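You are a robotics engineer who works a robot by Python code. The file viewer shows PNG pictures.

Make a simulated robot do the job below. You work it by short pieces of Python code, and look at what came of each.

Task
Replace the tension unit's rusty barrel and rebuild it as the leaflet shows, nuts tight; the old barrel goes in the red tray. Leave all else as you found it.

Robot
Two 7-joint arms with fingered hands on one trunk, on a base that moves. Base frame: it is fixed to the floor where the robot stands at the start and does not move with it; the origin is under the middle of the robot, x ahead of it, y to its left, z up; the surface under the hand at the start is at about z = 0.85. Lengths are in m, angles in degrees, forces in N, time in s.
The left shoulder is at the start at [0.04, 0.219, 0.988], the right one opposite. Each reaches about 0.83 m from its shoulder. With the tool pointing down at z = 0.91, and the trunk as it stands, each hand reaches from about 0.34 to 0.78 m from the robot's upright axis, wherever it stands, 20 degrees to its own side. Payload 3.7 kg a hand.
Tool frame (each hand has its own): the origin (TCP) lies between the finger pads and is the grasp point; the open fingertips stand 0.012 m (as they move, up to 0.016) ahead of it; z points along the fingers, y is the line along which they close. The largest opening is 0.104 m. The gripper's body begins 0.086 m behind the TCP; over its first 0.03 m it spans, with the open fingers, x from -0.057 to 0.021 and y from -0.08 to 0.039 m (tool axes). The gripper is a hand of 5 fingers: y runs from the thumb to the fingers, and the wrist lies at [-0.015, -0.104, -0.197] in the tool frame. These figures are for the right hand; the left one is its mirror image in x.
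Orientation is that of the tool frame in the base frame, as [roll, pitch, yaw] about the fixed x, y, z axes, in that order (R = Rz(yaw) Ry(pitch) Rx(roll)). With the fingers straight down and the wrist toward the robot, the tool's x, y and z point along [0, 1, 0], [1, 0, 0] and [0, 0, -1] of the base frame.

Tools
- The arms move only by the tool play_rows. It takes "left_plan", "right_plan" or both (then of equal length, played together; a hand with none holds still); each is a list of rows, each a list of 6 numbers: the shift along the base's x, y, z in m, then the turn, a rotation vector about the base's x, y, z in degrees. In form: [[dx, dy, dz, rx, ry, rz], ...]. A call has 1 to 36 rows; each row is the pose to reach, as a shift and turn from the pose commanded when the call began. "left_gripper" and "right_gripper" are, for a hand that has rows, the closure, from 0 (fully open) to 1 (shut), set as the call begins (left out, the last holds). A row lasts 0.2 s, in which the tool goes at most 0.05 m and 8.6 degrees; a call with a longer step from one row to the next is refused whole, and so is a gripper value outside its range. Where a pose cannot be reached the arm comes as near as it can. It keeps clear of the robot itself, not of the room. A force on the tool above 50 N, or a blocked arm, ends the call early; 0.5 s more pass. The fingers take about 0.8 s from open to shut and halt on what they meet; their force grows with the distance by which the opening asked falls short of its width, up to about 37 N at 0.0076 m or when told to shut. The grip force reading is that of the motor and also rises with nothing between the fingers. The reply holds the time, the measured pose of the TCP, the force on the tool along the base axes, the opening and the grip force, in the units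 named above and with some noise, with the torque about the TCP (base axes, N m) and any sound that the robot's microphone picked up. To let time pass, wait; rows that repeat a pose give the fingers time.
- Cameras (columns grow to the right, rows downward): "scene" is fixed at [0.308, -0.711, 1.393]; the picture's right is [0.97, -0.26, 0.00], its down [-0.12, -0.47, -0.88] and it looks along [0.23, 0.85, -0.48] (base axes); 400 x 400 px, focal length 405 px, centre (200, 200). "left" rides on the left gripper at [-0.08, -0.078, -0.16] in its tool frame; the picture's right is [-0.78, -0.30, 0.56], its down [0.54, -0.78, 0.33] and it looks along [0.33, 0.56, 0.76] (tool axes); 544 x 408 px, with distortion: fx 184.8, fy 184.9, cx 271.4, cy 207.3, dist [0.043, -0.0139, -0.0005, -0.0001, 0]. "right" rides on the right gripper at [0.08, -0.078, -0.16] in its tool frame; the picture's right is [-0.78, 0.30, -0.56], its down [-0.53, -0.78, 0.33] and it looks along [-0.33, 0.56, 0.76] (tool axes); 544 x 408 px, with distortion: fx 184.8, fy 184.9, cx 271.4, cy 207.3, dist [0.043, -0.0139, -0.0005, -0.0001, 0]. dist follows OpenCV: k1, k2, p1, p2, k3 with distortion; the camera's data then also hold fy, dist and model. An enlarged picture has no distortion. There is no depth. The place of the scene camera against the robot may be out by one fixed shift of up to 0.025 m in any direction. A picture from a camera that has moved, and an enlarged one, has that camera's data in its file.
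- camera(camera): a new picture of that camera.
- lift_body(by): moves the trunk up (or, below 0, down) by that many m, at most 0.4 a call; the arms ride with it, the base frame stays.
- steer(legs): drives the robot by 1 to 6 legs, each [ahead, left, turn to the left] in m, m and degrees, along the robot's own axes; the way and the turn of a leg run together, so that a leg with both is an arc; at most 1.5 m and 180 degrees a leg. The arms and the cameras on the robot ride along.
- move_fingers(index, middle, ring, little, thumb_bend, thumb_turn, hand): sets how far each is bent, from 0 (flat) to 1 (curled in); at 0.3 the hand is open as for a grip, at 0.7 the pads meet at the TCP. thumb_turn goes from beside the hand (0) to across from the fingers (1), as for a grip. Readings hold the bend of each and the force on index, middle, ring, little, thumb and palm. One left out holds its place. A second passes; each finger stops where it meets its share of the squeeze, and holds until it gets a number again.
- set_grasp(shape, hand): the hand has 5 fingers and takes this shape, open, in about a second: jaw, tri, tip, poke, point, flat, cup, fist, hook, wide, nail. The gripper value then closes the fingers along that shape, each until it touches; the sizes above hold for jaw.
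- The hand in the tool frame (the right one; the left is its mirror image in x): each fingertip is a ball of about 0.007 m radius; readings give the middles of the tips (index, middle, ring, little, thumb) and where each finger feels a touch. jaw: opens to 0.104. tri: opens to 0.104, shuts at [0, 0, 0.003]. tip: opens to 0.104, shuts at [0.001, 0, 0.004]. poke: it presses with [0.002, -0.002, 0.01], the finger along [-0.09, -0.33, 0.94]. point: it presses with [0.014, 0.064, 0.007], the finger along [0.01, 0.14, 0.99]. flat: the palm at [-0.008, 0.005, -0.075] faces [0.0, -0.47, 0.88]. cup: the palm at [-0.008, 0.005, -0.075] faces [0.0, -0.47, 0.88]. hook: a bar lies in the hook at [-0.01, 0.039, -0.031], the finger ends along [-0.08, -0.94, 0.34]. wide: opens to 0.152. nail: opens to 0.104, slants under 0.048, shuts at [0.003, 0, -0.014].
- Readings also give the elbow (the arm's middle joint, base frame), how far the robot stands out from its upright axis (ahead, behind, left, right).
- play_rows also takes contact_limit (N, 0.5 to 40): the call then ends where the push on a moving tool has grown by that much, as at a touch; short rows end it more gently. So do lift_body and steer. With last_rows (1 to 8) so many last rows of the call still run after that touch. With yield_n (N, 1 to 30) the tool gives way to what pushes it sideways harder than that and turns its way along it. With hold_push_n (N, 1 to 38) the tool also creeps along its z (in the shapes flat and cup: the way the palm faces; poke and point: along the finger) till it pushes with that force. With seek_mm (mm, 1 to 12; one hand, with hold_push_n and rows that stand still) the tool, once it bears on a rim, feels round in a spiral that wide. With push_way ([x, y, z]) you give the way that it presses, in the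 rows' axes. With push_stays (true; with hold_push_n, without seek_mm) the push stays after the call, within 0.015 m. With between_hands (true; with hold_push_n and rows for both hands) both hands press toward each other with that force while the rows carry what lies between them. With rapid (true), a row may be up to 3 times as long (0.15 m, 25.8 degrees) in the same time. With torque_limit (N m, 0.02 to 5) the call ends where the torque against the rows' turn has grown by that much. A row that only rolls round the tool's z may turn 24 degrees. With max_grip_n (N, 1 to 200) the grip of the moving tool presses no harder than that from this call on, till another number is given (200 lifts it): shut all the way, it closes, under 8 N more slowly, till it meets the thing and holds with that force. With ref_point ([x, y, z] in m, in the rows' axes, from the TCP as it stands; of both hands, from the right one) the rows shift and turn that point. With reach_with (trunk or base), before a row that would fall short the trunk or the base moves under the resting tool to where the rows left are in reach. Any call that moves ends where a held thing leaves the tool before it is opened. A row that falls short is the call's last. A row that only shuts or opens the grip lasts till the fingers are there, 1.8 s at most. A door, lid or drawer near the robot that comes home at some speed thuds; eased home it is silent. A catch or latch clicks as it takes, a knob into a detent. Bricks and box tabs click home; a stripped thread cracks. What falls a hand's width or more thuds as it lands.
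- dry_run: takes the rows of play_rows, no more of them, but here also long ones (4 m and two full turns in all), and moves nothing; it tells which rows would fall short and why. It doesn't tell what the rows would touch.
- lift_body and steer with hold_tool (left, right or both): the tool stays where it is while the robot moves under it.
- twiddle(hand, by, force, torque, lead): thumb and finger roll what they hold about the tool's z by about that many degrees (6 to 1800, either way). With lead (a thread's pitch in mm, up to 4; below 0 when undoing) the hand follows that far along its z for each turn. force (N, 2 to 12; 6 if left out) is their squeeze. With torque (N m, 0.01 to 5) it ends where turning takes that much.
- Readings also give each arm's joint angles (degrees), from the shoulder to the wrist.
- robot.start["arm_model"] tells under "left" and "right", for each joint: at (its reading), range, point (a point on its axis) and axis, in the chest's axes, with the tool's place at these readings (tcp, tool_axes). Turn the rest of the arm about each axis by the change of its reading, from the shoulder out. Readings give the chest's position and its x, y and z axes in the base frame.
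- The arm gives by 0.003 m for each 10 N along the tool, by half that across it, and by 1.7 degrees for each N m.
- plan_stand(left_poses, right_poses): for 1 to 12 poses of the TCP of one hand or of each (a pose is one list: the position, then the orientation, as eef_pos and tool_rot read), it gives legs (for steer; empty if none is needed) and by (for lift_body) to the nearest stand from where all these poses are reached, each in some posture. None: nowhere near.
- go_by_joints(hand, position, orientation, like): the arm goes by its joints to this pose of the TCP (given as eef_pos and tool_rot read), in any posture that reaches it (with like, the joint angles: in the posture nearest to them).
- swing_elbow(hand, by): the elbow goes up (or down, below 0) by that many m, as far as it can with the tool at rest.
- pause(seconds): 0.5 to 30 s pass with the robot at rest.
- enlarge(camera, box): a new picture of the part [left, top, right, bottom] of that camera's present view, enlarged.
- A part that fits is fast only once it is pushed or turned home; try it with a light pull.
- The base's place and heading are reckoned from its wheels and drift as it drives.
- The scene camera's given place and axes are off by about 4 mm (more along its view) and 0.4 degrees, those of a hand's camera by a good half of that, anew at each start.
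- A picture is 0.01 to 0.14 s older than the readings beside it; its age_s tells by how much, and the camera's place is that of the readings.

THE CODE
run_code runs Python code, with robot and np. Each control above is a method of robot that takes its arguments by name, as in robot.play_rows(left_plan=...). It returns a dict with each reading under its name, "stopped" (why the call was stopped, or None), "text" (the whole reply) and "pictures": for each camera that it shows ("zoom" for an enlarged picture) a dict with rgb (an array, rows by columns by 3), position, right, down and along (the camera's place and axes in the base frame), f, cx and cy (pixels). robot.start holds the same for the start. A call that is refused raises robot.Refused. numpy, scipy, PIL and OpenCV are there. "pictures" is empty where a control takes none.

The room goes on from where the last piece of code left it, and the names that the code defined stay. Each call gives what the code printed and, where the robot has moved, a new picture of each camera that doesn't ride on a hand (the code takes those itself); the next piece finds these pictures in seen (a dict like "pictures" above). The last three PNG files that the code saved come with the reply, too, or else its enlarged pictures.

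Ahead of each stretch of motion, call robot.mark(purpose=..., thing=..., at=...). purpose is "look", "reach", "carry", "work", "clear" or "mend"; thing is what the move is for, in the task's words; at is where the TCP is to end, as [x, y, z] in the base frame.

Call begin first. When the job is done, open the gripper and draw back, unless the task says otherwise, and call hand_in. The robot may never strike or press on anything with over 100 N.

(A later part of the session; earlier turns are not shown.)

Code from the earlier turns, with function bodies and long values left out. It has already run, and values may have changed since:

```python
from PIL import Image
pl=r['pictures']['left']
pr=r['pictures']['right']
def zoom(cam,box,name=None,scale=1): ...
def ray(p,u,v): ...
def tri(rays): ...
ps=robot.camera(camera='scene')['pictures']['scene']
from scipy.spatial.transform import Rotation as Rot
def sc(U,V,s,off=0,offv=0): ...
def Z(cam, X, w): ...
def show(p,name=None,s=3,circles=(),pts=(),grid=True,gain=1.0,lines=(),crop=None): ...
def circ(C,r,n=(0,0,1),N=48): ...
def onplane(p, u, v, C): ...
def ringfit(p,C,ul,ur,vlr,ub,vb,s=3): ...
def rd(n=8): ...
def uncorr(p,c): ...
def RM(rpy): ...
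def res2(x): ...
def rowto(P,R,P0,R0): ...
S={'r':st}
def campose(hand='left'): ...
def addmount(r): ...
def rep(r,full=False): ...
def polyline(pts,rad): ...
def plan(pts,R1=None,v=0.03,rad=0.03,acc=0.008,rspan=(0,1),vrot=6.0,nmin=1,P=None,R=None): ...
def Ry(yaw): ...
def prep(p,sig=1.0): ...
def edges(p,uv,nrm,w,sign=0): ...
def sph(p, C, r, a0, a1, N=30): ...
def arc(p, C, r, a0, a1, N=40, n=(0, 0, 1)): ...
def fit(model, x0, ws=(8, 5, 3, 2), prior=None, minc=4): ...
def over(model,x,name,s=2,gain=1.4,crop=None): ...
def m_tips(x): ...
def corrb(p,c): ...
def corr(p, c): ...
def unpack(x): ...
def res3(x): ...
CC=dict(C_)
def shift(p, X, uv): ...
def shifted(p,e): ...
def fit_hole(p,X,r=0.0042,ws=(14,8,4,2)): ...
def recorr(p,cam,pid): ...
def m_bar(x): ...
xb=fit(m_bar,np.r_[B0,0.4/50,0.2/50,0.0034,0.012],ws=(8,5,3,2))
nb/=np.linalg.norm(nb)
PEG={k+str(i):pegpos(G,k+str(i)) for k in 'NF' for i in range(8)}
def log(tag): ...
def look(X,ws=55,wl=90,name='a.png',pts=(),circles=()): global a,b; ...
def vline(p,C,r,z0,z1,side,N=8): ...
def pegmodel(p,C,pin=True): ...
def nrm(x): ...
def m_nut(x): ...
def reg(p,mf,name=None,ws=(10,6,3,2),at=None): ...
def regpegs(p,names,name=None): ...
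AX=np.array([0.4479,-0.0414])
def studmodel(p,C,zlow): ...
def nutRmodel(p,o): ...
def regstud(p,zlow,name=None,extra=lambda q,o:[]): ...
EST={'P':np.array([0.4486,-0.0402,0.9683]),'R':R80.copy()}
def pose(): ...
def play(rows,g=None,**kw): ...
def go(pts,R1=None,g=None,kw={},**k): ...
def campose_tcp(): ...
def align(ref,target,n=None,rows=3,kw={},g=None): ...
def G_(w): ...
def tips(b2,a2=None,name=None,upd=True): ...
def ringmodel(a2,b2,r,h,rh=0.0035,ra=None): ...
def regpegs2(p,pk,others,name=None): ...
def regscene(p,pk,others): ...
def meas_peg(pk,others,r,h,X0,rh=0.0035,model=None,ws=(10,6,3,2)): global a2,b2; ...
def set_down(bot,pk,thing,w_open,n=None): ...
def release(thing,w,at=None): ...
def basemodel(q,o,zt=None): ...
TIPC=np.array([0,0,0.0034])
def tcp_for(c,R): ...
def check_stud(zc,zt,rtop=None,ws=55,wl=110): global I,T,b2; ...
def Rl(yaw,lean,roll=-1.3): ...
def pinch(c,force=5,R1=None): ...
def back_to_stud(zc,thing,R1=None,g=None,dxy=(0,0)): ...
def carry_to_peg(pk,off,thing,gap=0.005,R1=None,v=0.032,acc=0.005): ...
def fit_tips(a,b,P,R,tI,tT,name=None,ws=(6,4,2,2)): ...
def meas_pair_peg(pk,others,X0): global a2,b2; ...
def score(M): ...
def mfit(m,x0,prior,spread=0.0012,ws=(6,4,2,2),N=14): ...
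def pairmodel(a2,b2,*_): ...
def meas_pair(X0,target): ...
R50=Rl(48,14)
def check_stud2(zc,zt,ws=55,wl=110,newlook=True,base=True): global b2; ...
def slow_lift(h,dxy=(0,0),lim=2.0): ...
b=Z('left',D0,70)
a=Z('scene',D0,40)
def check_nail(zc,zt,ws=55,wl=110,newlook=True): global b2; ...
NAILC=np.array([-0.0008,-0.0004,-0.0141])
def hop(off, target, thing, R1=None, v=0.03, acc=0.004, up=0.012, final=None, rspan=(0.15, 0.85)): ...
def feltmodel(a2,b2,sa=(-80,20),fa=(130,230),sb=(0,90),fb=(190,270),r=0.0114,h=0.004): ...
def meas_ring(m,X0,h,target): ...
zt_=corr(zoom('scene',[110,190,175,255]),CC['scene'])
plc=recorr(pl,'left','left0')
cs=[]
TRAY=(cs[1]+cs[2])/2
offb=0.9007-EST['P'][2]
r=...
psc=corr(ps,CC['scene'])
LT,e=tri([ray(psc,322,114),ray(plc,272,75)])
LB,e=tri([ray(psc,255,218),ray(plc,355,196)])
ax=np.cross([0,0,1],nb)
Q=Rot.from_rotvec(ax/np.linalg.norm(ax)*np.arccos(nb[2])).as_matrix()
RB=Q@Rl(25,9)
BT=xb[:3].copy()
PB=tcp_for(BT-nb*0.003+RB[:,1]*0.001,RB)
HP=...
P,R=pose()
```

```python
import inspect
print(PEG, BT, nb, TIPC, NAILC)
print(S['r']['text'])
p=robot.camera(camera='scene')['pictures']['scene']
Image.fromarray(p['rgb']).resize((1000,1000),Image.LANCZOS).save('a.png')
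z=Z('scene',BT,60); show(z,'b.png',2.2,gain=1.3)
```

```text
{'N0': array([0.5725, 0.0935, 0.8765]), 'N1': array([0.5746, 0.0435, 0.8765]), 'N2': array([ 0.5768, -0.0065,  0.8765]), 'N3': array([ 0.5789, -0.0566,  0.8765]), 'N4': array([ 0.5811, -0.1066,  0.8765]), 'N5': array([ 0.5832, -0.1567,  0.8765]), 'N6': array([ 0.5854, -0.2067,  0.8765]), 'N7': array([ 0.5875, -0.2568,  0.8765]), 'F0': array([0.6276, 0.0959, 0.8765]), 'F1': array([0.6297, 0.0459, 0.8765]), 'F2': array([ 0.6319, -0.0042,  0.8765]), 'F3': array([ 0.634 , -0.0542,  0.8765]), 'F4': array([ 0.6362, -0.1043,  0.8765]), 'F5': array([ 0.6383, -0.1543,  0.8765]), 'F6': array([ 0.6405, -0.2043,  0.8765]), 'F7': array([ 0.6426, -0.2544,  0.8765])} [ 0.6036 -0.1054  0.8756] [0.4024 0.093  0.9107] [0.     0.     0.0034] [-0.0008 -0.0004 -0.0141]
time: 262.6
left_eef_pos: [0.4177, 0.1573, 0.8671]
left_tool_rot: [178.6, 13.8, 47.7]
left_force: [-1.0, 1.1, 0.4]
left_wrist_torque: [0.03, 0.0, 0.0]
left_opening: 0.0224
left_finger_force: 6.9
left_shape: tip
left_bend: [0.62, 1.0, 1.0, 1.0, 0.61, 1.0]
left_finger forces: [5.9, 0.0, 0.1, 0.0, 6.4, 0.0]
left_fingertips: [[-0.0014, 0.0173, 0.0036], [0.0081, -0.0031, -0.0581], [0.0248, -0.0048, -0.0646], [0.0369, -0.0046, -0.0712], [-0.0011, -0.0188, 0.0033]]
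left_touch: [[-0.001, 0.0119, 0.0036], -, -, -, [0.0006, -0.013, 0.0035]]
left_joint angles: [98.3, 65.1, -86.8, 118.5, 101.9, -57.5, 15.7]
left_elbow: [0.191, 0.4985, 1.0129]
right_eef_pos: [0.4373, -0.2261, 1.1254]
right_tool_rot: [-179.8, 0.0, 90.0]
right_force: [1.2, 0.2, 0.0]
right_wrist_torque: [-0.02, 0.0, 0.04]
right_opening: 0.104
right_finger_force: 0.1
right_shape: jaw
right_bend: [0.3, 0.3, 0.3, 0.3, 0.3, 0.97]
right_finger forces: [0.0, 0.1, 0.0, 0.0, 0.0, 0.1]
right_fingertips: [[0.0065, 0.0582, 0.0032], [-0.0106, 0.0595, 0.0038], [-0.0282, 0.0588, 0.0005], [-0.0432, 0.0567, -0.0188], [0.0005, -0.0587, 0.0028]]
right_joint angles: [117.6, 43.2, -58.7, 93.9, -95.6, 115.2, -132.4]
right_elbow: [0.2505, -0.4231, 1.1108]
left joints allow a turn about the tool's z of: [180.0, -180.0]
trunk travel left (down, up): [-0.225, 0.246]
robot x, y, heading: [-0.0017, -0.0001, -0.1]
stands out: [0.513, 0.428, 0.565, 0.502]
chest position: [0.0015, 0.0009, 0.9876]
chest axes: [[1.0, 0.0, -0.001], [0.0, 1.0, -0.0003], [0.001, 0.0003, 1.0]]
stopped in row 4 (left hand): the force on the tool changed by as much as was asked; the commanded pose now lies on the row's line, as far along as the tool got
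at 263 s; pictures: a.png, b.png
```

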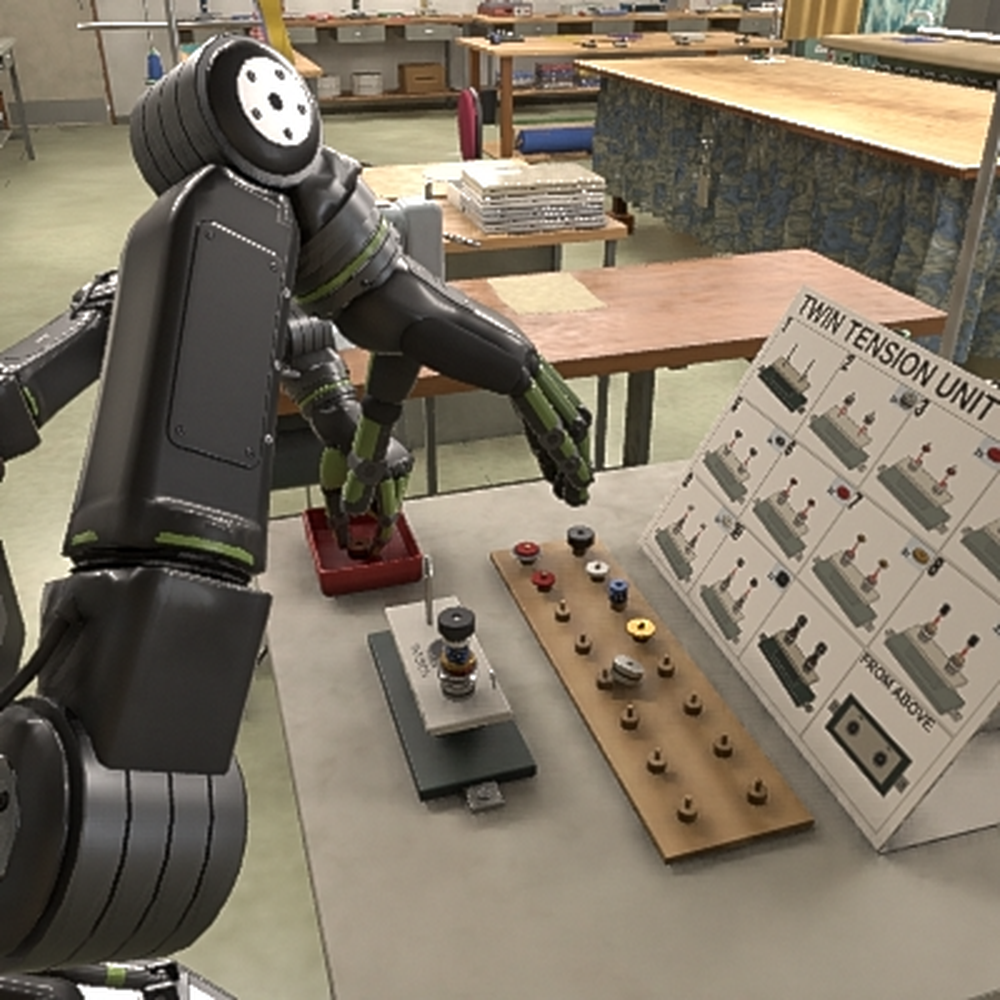

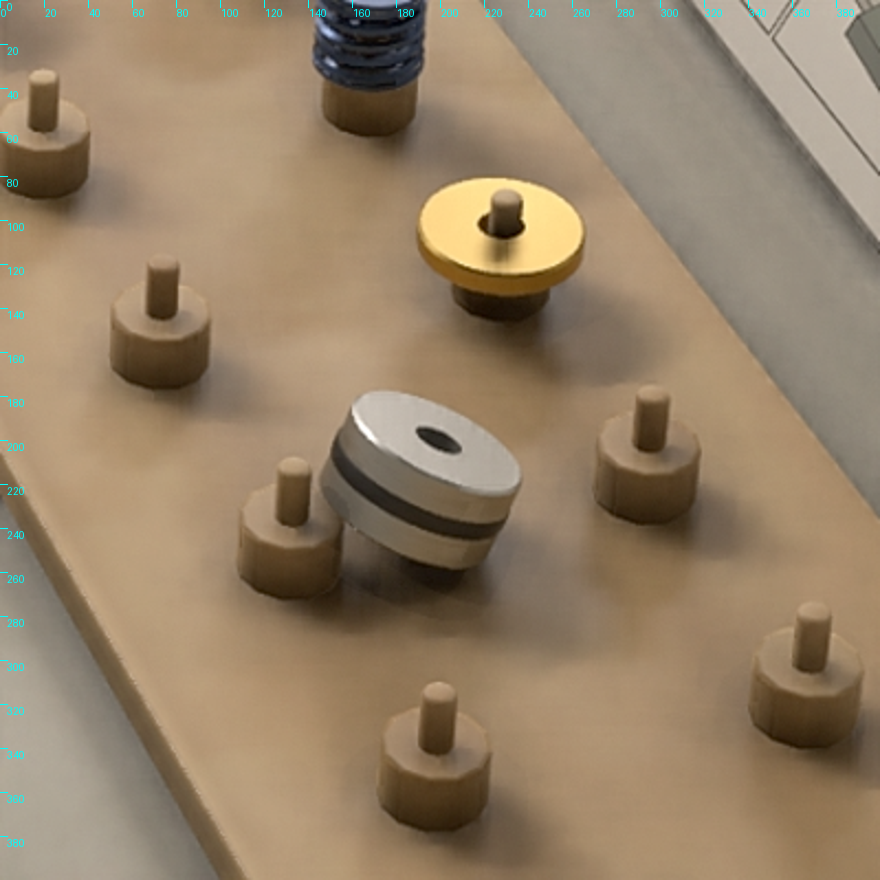

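```python
def Qof(n):
    ax=np.cross([0,0,1],n); return Rot.from_rotvec(ax/np.linalg.norm(ax)*np.arcsin(np.linalg.norm(ax))).as_matrix()
Q=Qof(nb); P0,R0=pose()
def reach(P,R):
    r=robot.dry_run(left_plan=[[0,0,0.08,0,0,0],list(map(float,rowto(P+[0,0,0.04],R,P0,R0))),list(map(float,rowto(P,R,P0,R0)))])
    return r
for psi in (30,45,55,65,75):
  for dl in (0,7,-7):
    for lean in (12,0):
        R=Q@Rl(psi,lean,-1.3+dl); c=BT-0.004*nb; P=tcp_for(c,R); W=P+R@[0.015,-0.104,-0.197]
        r=reach(P,R); I=c+R[:,1]*0.025; T=c-R[:,1]*0.026
        print(psi,dl,lean,'dW %.3f'%np.linalg.norm(W-[0.04,0.219,0.988]),'I',I,'T',T,'|',r['text'][:110].replace('\n',' '))
```

```text
30 0 12 dW 0.660 I [ 0.6141 -0.1275  0.8695] T [ 0.5895 -0.0832  0.8746] | left hand would fall short: row 2, 3 (row 2: joint 4 at its end (1 is at the shoulder); short by 0.048 m and 4
30 0 0 dW 0.640 I [ 0.6141 -0.1275  0.8695] T [ 0.5895 -0.0832  0.8746] | left hand would fall short: row 2, 3 (row 2: the arm is stretched; short by 0.031 m and 2.0 degrees; no clear 
30 7 12 dW 0.682 I [ 0.6128 -0.1277  0.8667] T [ 0.5908 -0.083   0.8774] | left hand would fall short: row 2, 3 (row 2: the arm is stretched; short by 0.066 m and 7.0 degrees; no clear 
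30 7 0 dW 0.663 I [ 0.6128 -0.1277  0.8667] T [ 0.5908 -0.083   0.8774] | left hand would fall short: row 2, 3 (row 2: the arm is stretched; short by 0.051 m and 4.0 degrees; no clear 
30 -7 12 dW 0.638 I [ 0.6152 -0.127   0.8723] T [ 0.5883 -0.0837  0.8717] | left hand would fall short: row 2, 3 (row 2: the arm is stretched; short by 0.029 m and 2.0 degrees; no clear 
30 -7 0 dW 0.617 I [ 0.6152 -0.127   0.8723] T [ 0.5883 -0.0837  0.8717] | left hand would fall short: row 2 (row 2: the arm is stretched; short by 0.007 m and 0.0 degrees; the last pos
45 0 12 dW 0.635 I [ 0.6188 -0.1237  0.867 ] T [ 0.5846 -0.0872  0.8771] | left hand would fall short: row 2, 3 (row 2: the arm is stretched; short by 0.026 m and 2.0 degrees; no clear 
45 0 0 dW 0.625 I [ 0.6188 -0.1237  0.867 ] T [ 0.5846 -0.0872  0.8771] | left hand would fall short: row 2, 3 (row 2: the arm is stretched; short by 0.018 m and 1.0 degrees; no clear 
45 7 12 dW 0.660 I [ 0.6175 -0.1239  0.8643] T [ 0.586 -0.087  0.88 ] | left hand would fall short: row 2, 3 (row 2: the arm is stretched; short by 0.05 m and 4.0 degrees; no clear p
45 7 0 dW 0.651 I [ 0.6175 -0.1239  0.8643] T [ 0.586 -0.087  0.88 ] | left hand would fall short: row 2, 3 (row 2: the arm is stretched; short by 0.042 m and 3.0 degrees; no clear 
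45 -7 12 dW 0.610 I [ 0.6198 -0.1232  0.8698] T [ 0.5835 -0.0877  0.8742] | every row is in reach left fingertips at the last pose, as now bent (base frame): [[0.613, -0.12, 0.871], [0.6
45 -7 0 dW 0.598 I [ 0.6198 -0.1232  0.8698] T [ 0.5835 -0.0877  0.8742] | every row is in reach left fingertips at the last pose, as now bent (base frame): [[0.613, -0.12, 0.87], [0.62
55 0 12 dW 0.622 I [ 0.6213 -0.1204  0.8656] T [ 0.582  -0.0906  0.8786] | left hand would fall short: row 2, 3 (row 2: the arm is stretched; short by 0.015 m and 1.0 degrees; no clear 
55 0 0 dW 0.618 I [ 0.6213 -0.1204  0.8656] T [ 0.582  -0.0906  0.8786] | left hand would fall short: row 2, 3 (row 2: the arm is stretched; short by 0.011 m and 1.0 degrees; the last 
55 7 12 dW 0.648 I [ 0.62   -0.1206  0.8628] T [ 0.5834 -0.0904  0.8815] | left hand would fall short: row 2, 3 (row 2: the arm is stretched; short by 0.039 m and 3.0 degrees; no clear 
55 7 0 dW 0.646 I [ 0.62   -0.1206  0.8628] T [ 0.5834 -0.0904  0.8815] | left hand would fall short: row 2, 3 (row 2: the arm is stretched; short by 0.038 m and 3.0 degrees; no clear 
55 -7 12 dW 0.595 I [ 0.6223 -0.12    0.8684] T [ 0.5809 -0.091   0.8757] | every row is in reach left fingertips at the last pose, as now bent (base frame): [[0.615, -0.118, 0.869], [0.
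55 -7 0 dW 0.591 I [ 0.6223 -0.12    0.8684] T [ 0.5809 -0.091   0.8757] | every row is in reach left fingertips at the last pose, as now bent (base frame): [[0.615, -0.117, 0.869], [0.
65 0 12 dW 0.611 I [ 0.6232 -0.1167  0.8644] T [ 0.58   -0.0944  0.8799] | left hand would fall short: row 2 (row 2: the arm is stretched; short by 0.003 m and 0.0 degrees; another post
65 0 0 dW 0.616 I [ 0.6232 -0.1167  0.8644] T [ 0.58   -0.0944  0.8799] | left hand would fall short: row 2 (row 2: the arm is stretched; short by 0.009 m and 1.0 degrees; the last pos
65 7 12 dW 0.638 I [ 0.6219 -0.1169  0.8616] T [ 0.5814 -0.0942  0.8827] | left hand would fall short: row 2, 3 (row 2: the arm is stretched; short by 0.03 m and 3.0 degrees; no clear p
65 7 0 dW 0.643 I [ 0.6219 -0.1169  0.8616] T [ 0.5814 -0.0942  0.8827] | left hand would fall short: row 2, 3 (row 2: the arm is stretched; short by 0.035 m and 3.0 degrees; no clear 
65 -7 12 dW 0.584 I [ 0.6242 -0.1163  0.8672] T [ 0.579  -0.0949  0.8769] | every row is in reach left fingertips at the last pose, as now bent (base frame): [[0.616, -0.115, 0.869], [0.
65 -7 0 dW 0.588 I [ 0.6242 -0.1163  0.8672] T [ 0.579  -0.0949  0.8769] | every row is in reach left fingertips at the last pose, as now bent (base frame): [[0.616, -0.115, 0.868], [0.
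75 0 12 dW 0.604 I [ 0.6245 -0.1127  0.8634] T [ 0.5787 -0.0987  0.8809] | every row is in reach left fingertips at the last pose, as now bent (base frame): [[0.617, -0.113, 0.866], [0.
75 0 0 dW 0.616 I [ 0.6245 -0.1127  0.8634] T [ 0.5787 -0.0987  0.8809] | left hand would fall short: row 2 (row 2: the arm is stretched; short by 0.01 m and 1.0 degrees; the last pose
75 7 12 dW 0.630 I [ 0.6232 -0.1129  0.8606] T [ 0.5801 -0.0984  0.8838] | left hand would fall short: row 2, 3 (row 2: the arm is stretched; short by 0.024 m and 3.0 degrees; no clear 
75 7 0 dW 0.643 I [ 0.6232 -0.1129  0.8606] T [ 0.5801 -0.0984  0.8838] | left hand would fall short: row 2, 3 (row 2: the arm is stretched; short by 0.034 m and 4.0 degrees; no clear 
75 -7 12 dW 0.578 I [ 0.6255 -0.1123  0.8662] T [ 0.5776 -0.099   0.8779] | every row is in reach left fingertips at the last pose, as now bent (base frame): [[0.617, -0.112, 0.868], [0.
75 -7 0 dW 0.590 I [ 0.6255 -0.1123  0.8662] T [ 0.5776 -0.099   0.8779] | every row is in reach left fingertips at the last pose, as now bent (base frame): [[0.617, -0.112, 0.868], [0.
at 263 s; pictures: scene
```

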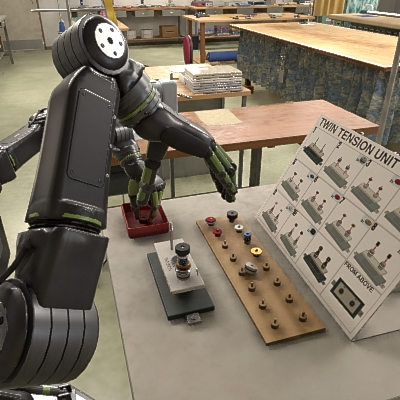

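```python
release('rusty barrel',0.036)
RB=Q@Rl(53,9,-1.3-6); cB=BT-0.0043*nb; PB=tcp_for(cB,RB)
P,R=pose(); H=PB+[0.002,0,0.024]
robot.mark(purpose='reach',thing='new barrel',at=list(map(float,PB)))
r=go([[P[0],P[1],0.935],[H[0]+0.004,H[1]+0.02,0.945],H],RB,v=0.04,acc=0.005,rad=[(0.04,0.05),(0.06,0.035)],rspan=(0.2,0.85))
look(BT+[0,0,0.02],70,130)
z=Z('scene',np.r_[TRAY,0.86],60); show(z,'b.png',1.5,gain=1.3)
z=Z('right',BT+[0,0,0.02],80) if 'right' in CC else None
print(r['left_joint angles'], CC.keys())
```

```text
t 264.0 stop None pos [0.4178, 0.1571, 0.8674] [178.6, 13.8, 47.7] F [0.5, 0.7, 2.3] open 0.0387 ff 0.0 [0.0, 0.1, 0.0, 0.0, 2.5, 0.0] 
  tips [-0.0015, 0.0256, 0.0041] [0.0088, -0.0042, -0.0474] [0.0003, -0.0281, 0.0026] {'left_touch': [None, None, None, None, [0.006, -0.031, 0.0103]]}
t 269.3 stop None pos [0.6059, -0.1056, 0.8996] [-170.8, 26.5, 57.1] F [0.3, -0.6, -0.9] open 0.0357 ff 0.1 [0.0, 0.0, 0.0, 0.0, 0.0, 0.0] 
  tips [-0.0015, 0.0256, 0.0041] [0.0093, -0.0034, -0.0464] [-0.0001, -0.0254, 0.0031] {}
Traceback (most recent call last):
  File "code87", line 7, in <module>
    z=Z('scene',np.r_[TRAY,0.86],60); show(z,'b.png',1.5,gain=1.3)
  File "code7", line 5, in Z
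    p=corr(robot.camera(camera=cam)['pictures'][cam],CC[cam]); u,v=proj(p,X)
                                                                   ~~~~^^^^^
  File "code5", line 11, in proj
    X=np.atleast_2d(X)-np.array(p['position']); z=X@p['along']; x=X@p['right']/z; y=X@p['down']/z
      ~~~~~~~~~~~~~~~~^~~~~~~~~~~~~~~~~~~~~~~~
ValueError: operands could not be broadcast together with shapes (1,4) (3,)
at 269 s; pictures: scene, a.png
```

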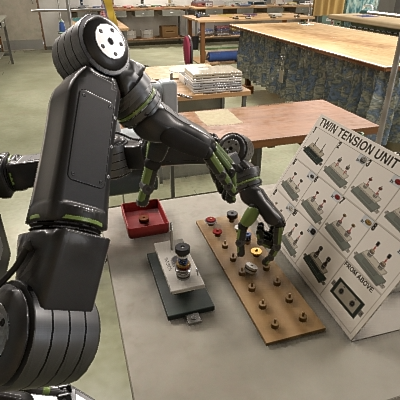

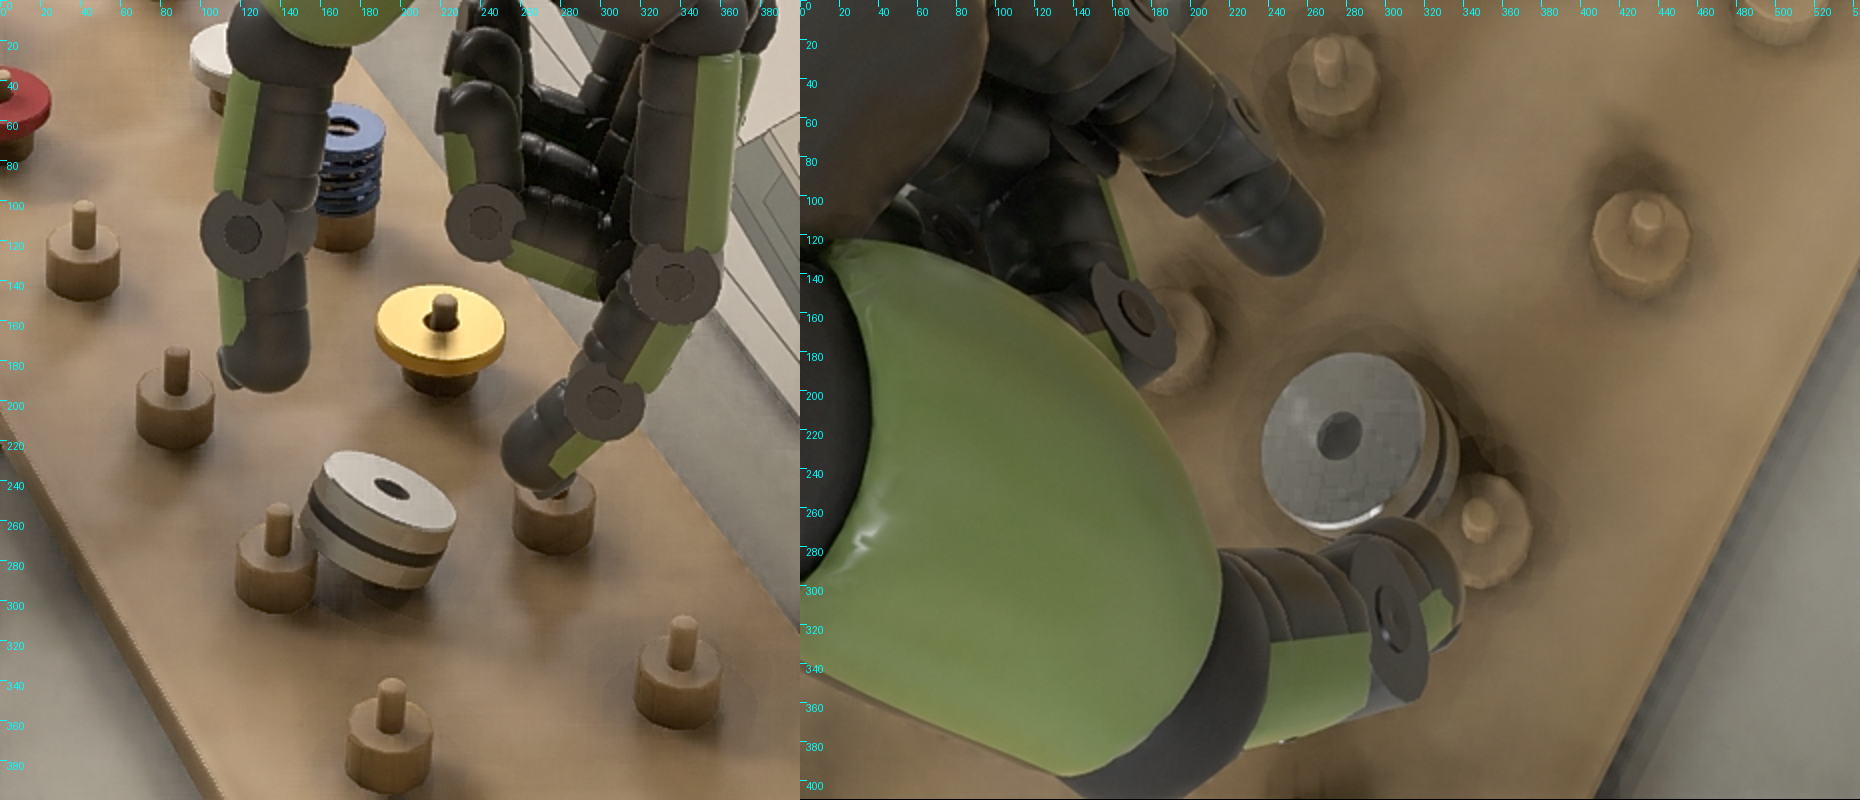

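```python
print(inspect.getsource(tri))
print(S['r']['left_fingertips'], S['r']['left_bend'], S['r']['left_joint angles'])
b2,e=reg(b,lambda q,o:sum([pegmodel(q,PEG[n]+o) for n in ('N5','F5')],[]),None,at=BT); a2,e2=reg(a,lambda q,o:sum([pegmodel(q,PEG[n]+o) for n in ('N5','N3','N4','F5')],[]),None,at=BT,ws=(5,3,2)); print(e,e2)
P,R=pose()
try:
    X=tri([(a2,(243,111)),(b2,(171,160))])
except Exception as ex:
    print(ex); X=None
print(X)
z=Z('scene',np.r_[TRAY[:2],0.86],60); show(z,'b.png',1.5,gain=1.3)
```

```text
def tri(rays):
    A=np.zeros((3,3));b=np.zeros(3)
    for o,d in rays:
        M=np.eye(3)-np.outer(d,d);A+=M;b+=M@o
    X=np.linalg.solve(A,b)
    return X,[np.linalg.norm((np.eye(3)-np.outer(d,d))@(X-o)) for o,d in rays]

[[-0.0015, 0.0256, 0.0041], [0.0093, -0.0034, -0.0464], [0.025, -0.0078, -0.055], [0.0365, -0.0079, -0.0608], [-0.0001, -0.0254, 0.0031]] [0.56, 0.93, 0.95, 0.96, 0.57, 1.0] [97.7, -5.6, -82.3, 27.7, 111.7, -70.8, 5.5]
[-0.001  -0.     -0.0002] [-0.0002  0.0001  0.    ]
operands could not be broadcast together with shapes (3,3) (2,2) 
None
at 269 s; pictures: b.png
```

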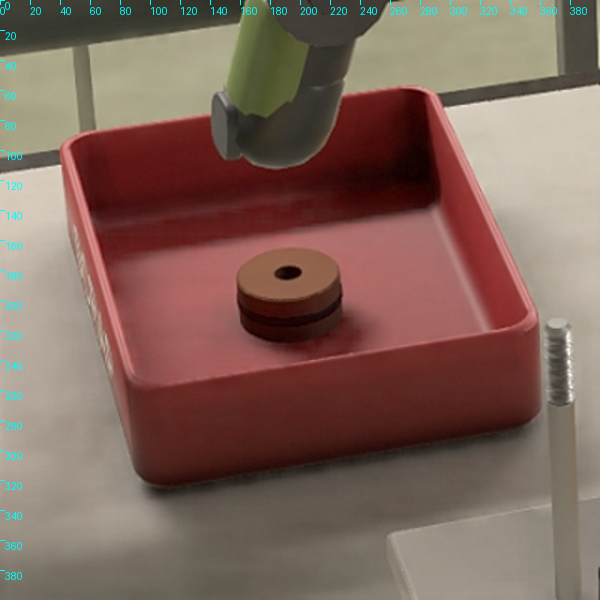

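```python
P,R=pose()
X,err=tri([ray(a2,243,111),ray(b2,171,160)]); print('mid DIP side',X,err,'tool',R.T@(X-P))
tI,tT=np.array(S['r']['left_fingertips'][0]),np.array(S['r']['left_fingertips'][4])
def mB(x):
    n=nrm(x[3:5]); C=x[:3]
    return [(a2,arc(a2,C,0.0035,0,360,n=n),0),(b2,arc(b2,C,0.0035,0,360,n=n),0),(a2,arc(a2,C-n*0.0116,0.0129,-30,55,n=n),0),(a2,arc(a2,C,0.0126,110,250,n=n),0),(b2,arc(b2,C,0.0127,130,290,n=n),0)]
x=mfit(mB,np.r_[BT,0,0]+np.r_[0,0,0,nb[0]/nb[2]*0.01,nb[1]/nb[2]*0.01] if False else np.r_[BT,0,0],[.02]*3+[.02]*2) if False else None
```

```text
mid DIP side [ 0.621  -0.097   0.9255] [np.float64(0.00018581471424931388), np.float64(0.00018581471424920502)] tool [ 0.0011  0.0038 -0.0319]
at 269 s; pictures: none, as the robot has not moved
```

```python
x=mfit(mB,np.r_[BT,nb[0]/nb[2]/50,nb[1]/nb[2]/50],[.02]*3+[.002]*2); over(mB,x,'b.png',1.8); print(x[:3],nrm(x[3:5]))
BT2=x[:3]; nb2=nrm(x[3:5])
ty_=R[:,1]
m=lambda x:[(a2,sph(a2,P+x[:3]+R@tT+ty_*x[4],0.008,-10,100),0),(a2,sph(a2,P+x[:3]+R@tI+ty_*x[3],0.007,110,220),0),(b2,sph(b2,P+x[:3]+R@tI+ty_*x[3],0.0068,-20,130),1),(b2,sph(b2,P+x[:3]+R@tT+ty_*x[4],0.0079,-110,-10),1)]
x=mfit(m,np.zeros(5),[.003]*3+[.0003]*2,N=10); over(m,x,'a.png',1.8)
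v=P+x[:3]+ty_*(x[3]+x[4])/2; print('vision',v,x[3:],'est',P,'read',S['r']['left_eef_pos'],'cam',campose_tcp())
```

```text
scores [np.float64(6.02), np.float64(6.02), np.float64(6.02), np.float64(6.02), np.float64(6.02)]
[ 0.603  -0.1054  0.8752] [0.3833 0.0282 0.9232]
scores [np.float64(5.45), np.float64(5.45), np.float64(5.33), np.float64(5.33), np.float64(5.33)]
vision [ 0.6051 -0.1047  0.8996] [ 0.0009 -0.    ] est [ 0.6052 -0.1048  0.8987] read [0.6059, -0.1056, 0.8996] cam [ 0.6062 -0.1058  0.898 ]
at 269 s; pictures: b.png, a.png
```

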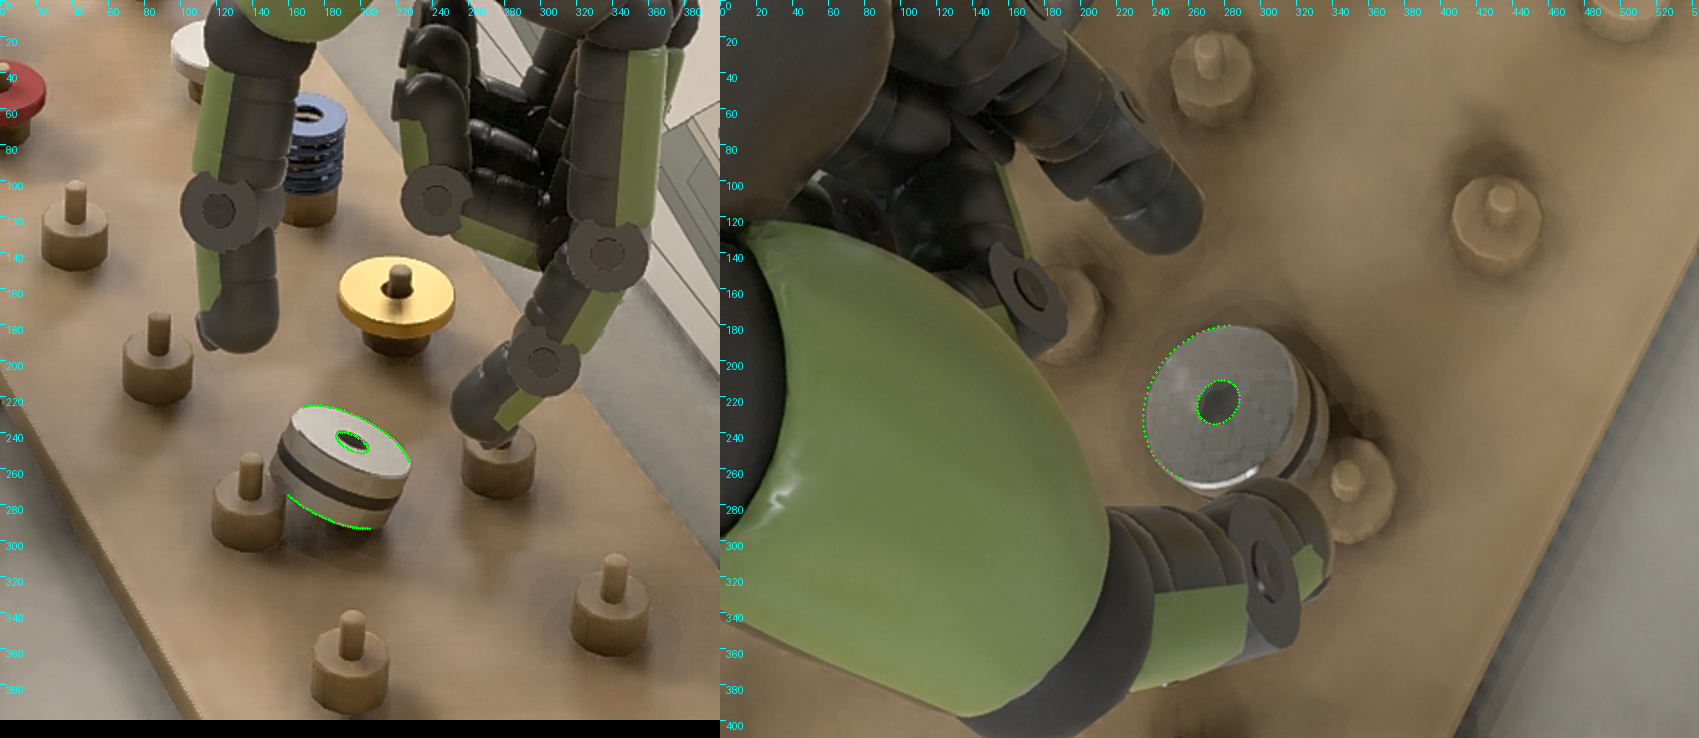

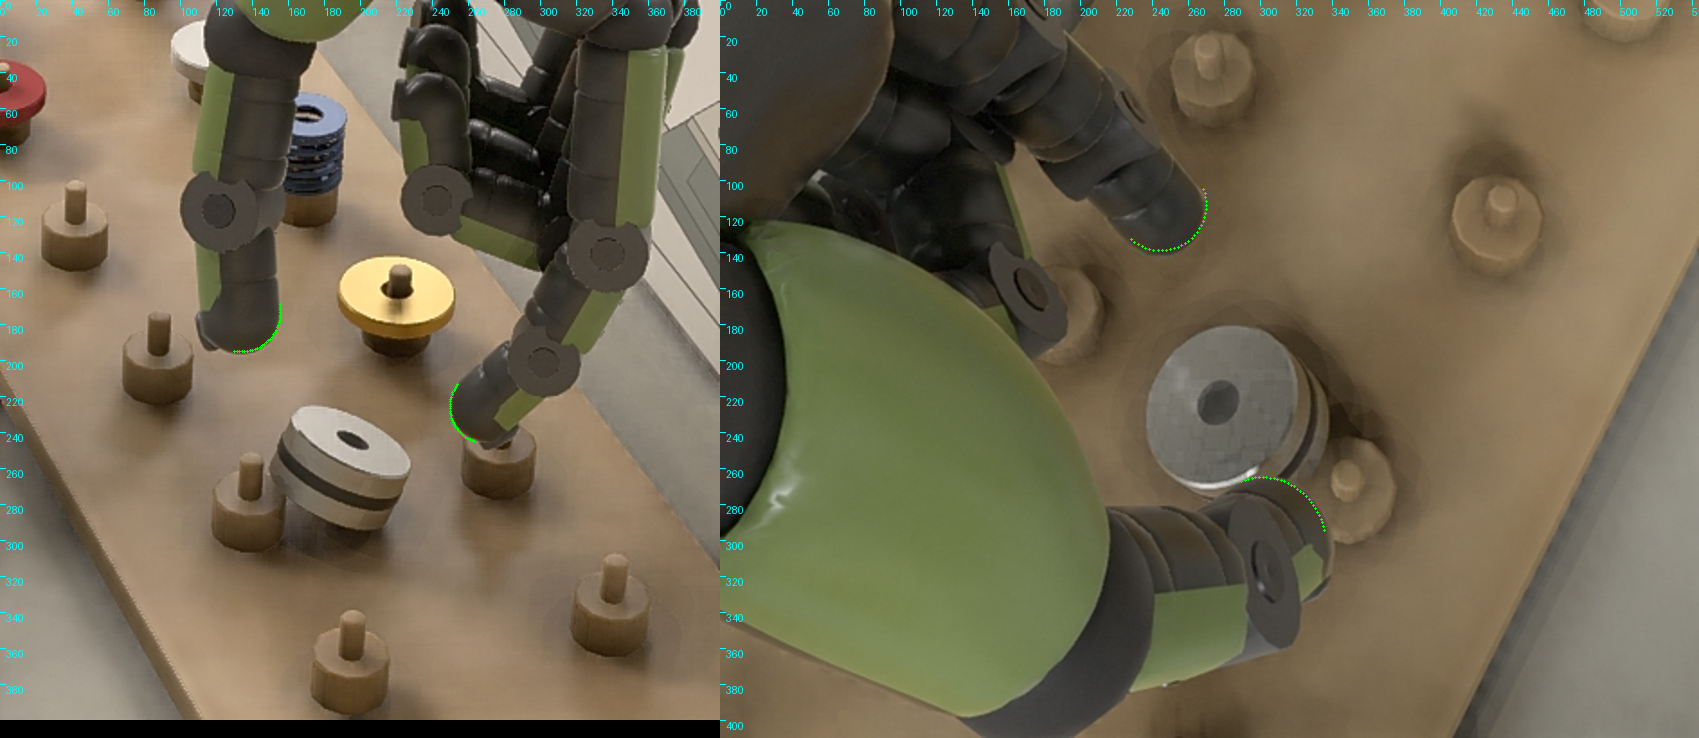

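```python
EST['P']=0.5*v+0.5*EST['P']
BT=np.array([0.6032,-0.1054,0.8753]); nb=np.array([0.39,0.045,0.92]); nb/=np.linalg.norm(nb); Q=Qof(nb); P0,R0=pose()
for psi in (42,46,50,54):
  for dl in (-5,-7):
    R=Q@Rl(psi,9,-1.3+dl); c=BT-0.0042*nb; Pt=tcp_for(c,R)+R[:,0]*0.001; W=Pt+R@[0.015,-0.104,-0.197]
    r=robot.dry_run(left_plan=[list(map(float,rowto(Pt,R,P0,R0))),list(map(float,rowto(Pt+[0.002,0,0.012],R,P0,R0)))])
    out=[]
    for w in (0.0254,0.019):
        I=c+R[:,1]*w; T=c-R[:,1]*w; d=np.linalg.norm(T[:2]-PEG['N4'][:2])
        out+=[(d-0.0105)*1000,(np.hypot(d-0.0074,T[2]-0.868)-0.008)*1000,(I[2]-0.0085-0.8588)*1000]
    print(psi,dl,'dW %.3f'%np.linalg.norm(W-[0.04,0.219,0.988]),np.round(out,1),'I below top',round((BT-I)@nb*1000,1),r['text'][:60].replace('\n',' '))
```

```text
42 -5 dW 0.621 [9.6 6.4 1.  6.5 3.2 1.8] I below top 2.1 left hand would fall short: row 1, 2 (row 1: the arm is stre
42 -7 dW 0.614 [9.5 5.8 1.8 6.3 2.8 2.4] I below top 1.5 every row is in reach left fingertips at the last pose, as n
46 -5 dW 0.615 [8.3 5.4 0.4 5.3 2.5 1.3] I below top 2.1 left hand would fall short: row 2 (row 2: the arm is stretch
46 -7 dW 0.608 [8.1 4.9 1.2 5.2 2.  2. ] I below top 1.5 every row is in reach left fingertips at the last pose, as n
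50 -5 dW 0.610 [ 6.9  4.6 -0.1  4.1  1.8  1. ] I below top 2.1 every row is in reach left fingertips at the last pose, as n
50 -7 dW 0.602 [6.7 4.  0.7 3.9 1.2 1.6] I below top 1.5 every row is in reach left fingertips at the last pose, as n
54 -5 dW 0.605 [ 5.4  3.8 -0.6  2.9  1.2  0.6] I below top 2.1 every row is in reach left fingertips at the last pose, as n
54 -7 dW 0.597 [5.3 3.2 0.2 2.7 0.6 1.2] I below top 1.5 every row is in reach left fingertips at the last pose, as n
at 269 s; pictures: scene
```

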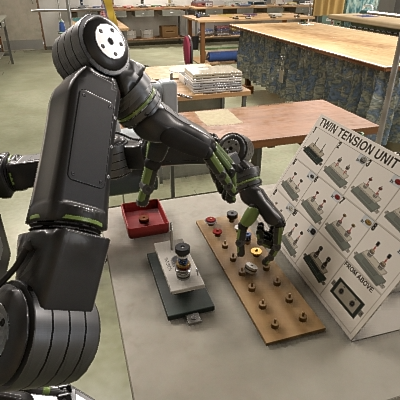

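```python
RB=Q@Rl(49,9,-1.3-6); cB=BT-0.0042*nb; PB=tcp_for(cB,RB)+RB[:,0]*0.001
r=go([PB],RB,g=G_(0.034),v=0.006,acc=0.003,kw=dict(contact_limit=2.5),rspan=(0,0.7))
look(BT,55,110)
b2,e=reg(b,lambda q,o:sum([pegmodel(q,PEG[n]+o) for n in ('N5','F5')],[]),None,at=BT); a2,e2=reg(a,lambda q,o:sum([pegmodel(q,PEG[n]+o) for n in ('N5','N3','F5')],[]),None,at=BT,ws=(5,3,2)); print(e,e2)
P,R=pose(); tI,tT=np.array(S['r']['left_fingertips'][0]),np.array(S['r']['left_fingertips'][4]); ty_=R[:,1]
m=lambda x:[(a2,sph(a2,P+x[:3]+R@tT+ty_*x[4],0.008,-10,60),0),(a2,sph(a2,P+x[:3]+R@tI+ty_*x[3],0.007,110,220),0),(b2,sph(b2,P+x[:3]+R@tI+ty_*x[3],0.0068,-20,130),1),(b2,sph(b2,P+x[:3]+R@tT+ty_*x[4],0.0079,-110,-10),1)]
x=mfit(m,np.zeros(5),[.003]*3+[.0003]*2,N=10); over(m,x,'b.png',1.8)
v=P+x[:3]+ty_*(x[3]+x[4])/2; print('vision',v,x[3:],'est',P,'read',S['r']['left_eef_pos'],'cam',campose_tcp())
```

```text
t 271.2 stop None pos [0.6034, -0.1055, 0.8748] [-171.0, 25.5, 52.9] F [0.7, 0.1, 0.7] open 0.0339 ff 0.0 [0.2, 0.0, 0.0, 0.0, 0.0, 0.1] 
  tips [-0.0006, 0.0252, 0.0034] [0.0093, -0.0034, -0.0464] [0.0004, -0.0243, 0.0028] {}
[-0.0012  0.0009 -0.0004] [-0.0002  0.0002  0.0001]
scores [np.float64(4.92), np.float64(4.92), np.float64(4.92), np.float64(4.92), np.float64(4.92)]
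vision [ 0.6015 -0.1042  0.875 ] [ 0.     -0.0013] est [ 0.6034 -0.104   0.874 ] read [0.6034, -0.1055, 0.8748] cam [ 0.6031 -0.1061  0.8737]
at 271 s; pictures: scene, a.png, b.png
```

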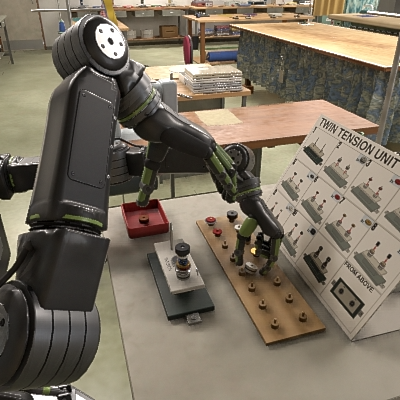

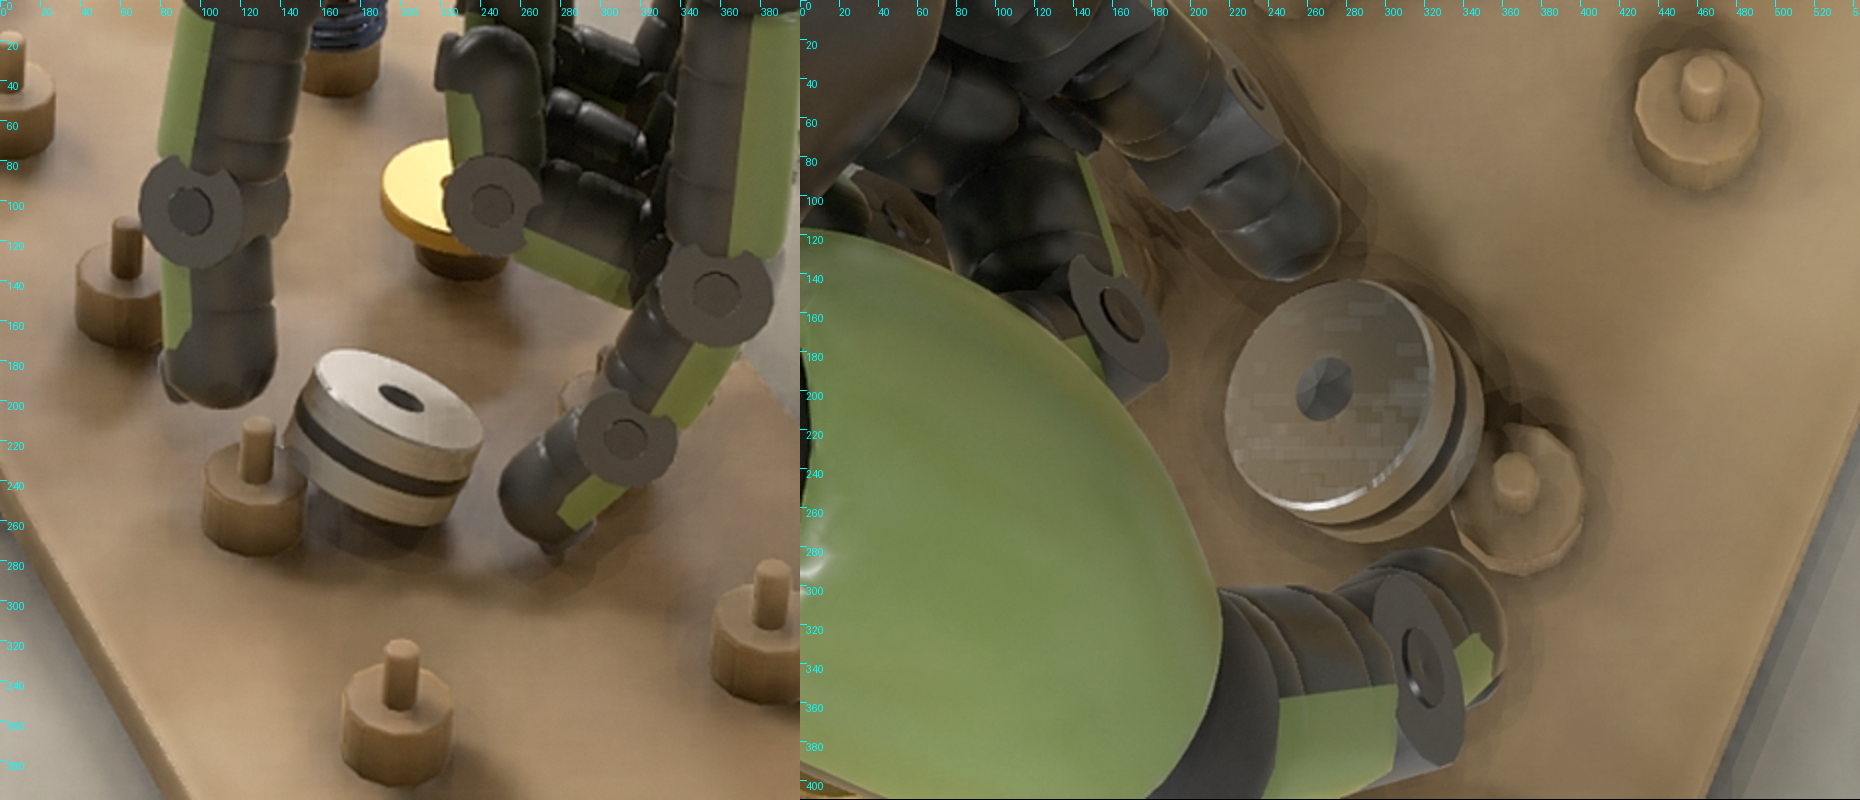

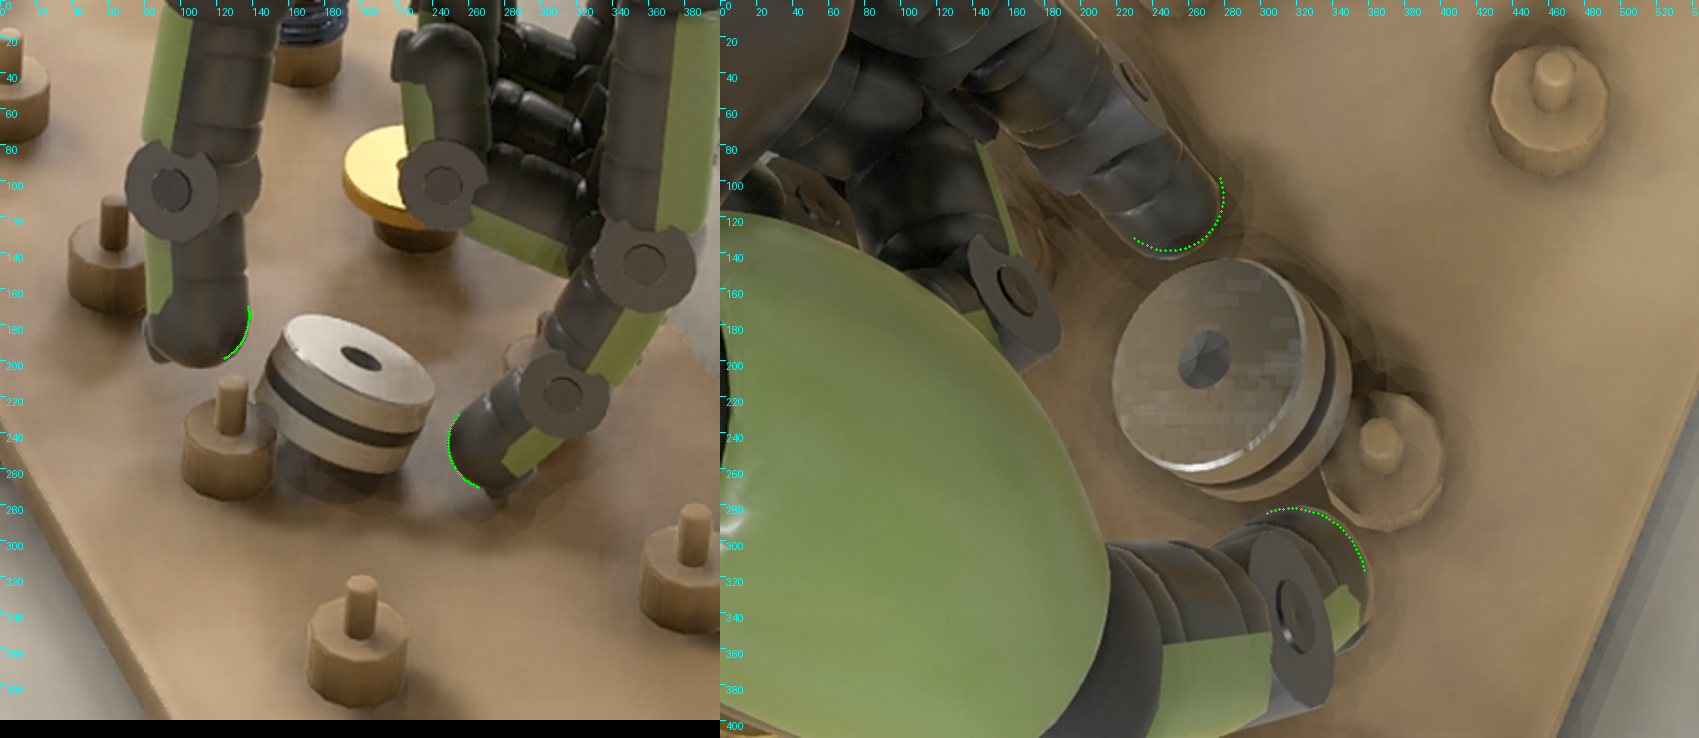

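```python
EST['P']=np.array([0.6027,-0.1045,0.8745])
r=pinch(cB+RB[:,0]*0.0008-nb*0.0002,7)
look(BT,55,110)
```

```text
t 273.0 stop None pos [0.603, -0.1048, 0.8731] [-171.0, 25.5, 52.9] F [0.3, -0.2, 0.4] open 0.022 ff 3.0 [2.4, 0.0, 0.1, 0.0, 2.6, 0.0] 
  tips [-0.0004, 0.0191, 0.0037] [0.0082, -0.0039, -0.0535] [-0.0008, -0.019, 0.0029] {'left_touch': [[-0.0012, 0.0145, 0.0031], None, None, None, [0.0004, -0.0121, 0.0045]]}
t 273.3 stop None pos [0.603, -0.1048, 0.8731] [-171.0, 25.5, 52.9] F [-0.4, 0.0, -0.8] open 0.022 ff 3.1 [2.5, 0.1, 0.1, 0.0, 2.6, 0.1] 
  tips [-0.0004, 0.0191, 0.0037] [0.0082, -0.0039, -0.0535] [-0.0008, -0.019, 0.0029] {'left_touch': [[-0.0014, 0.0139, 0.0041], None, None, None, [0.0006, -0.0124, 0.004]]}
at 273 s; pictures: scene, a.png
```

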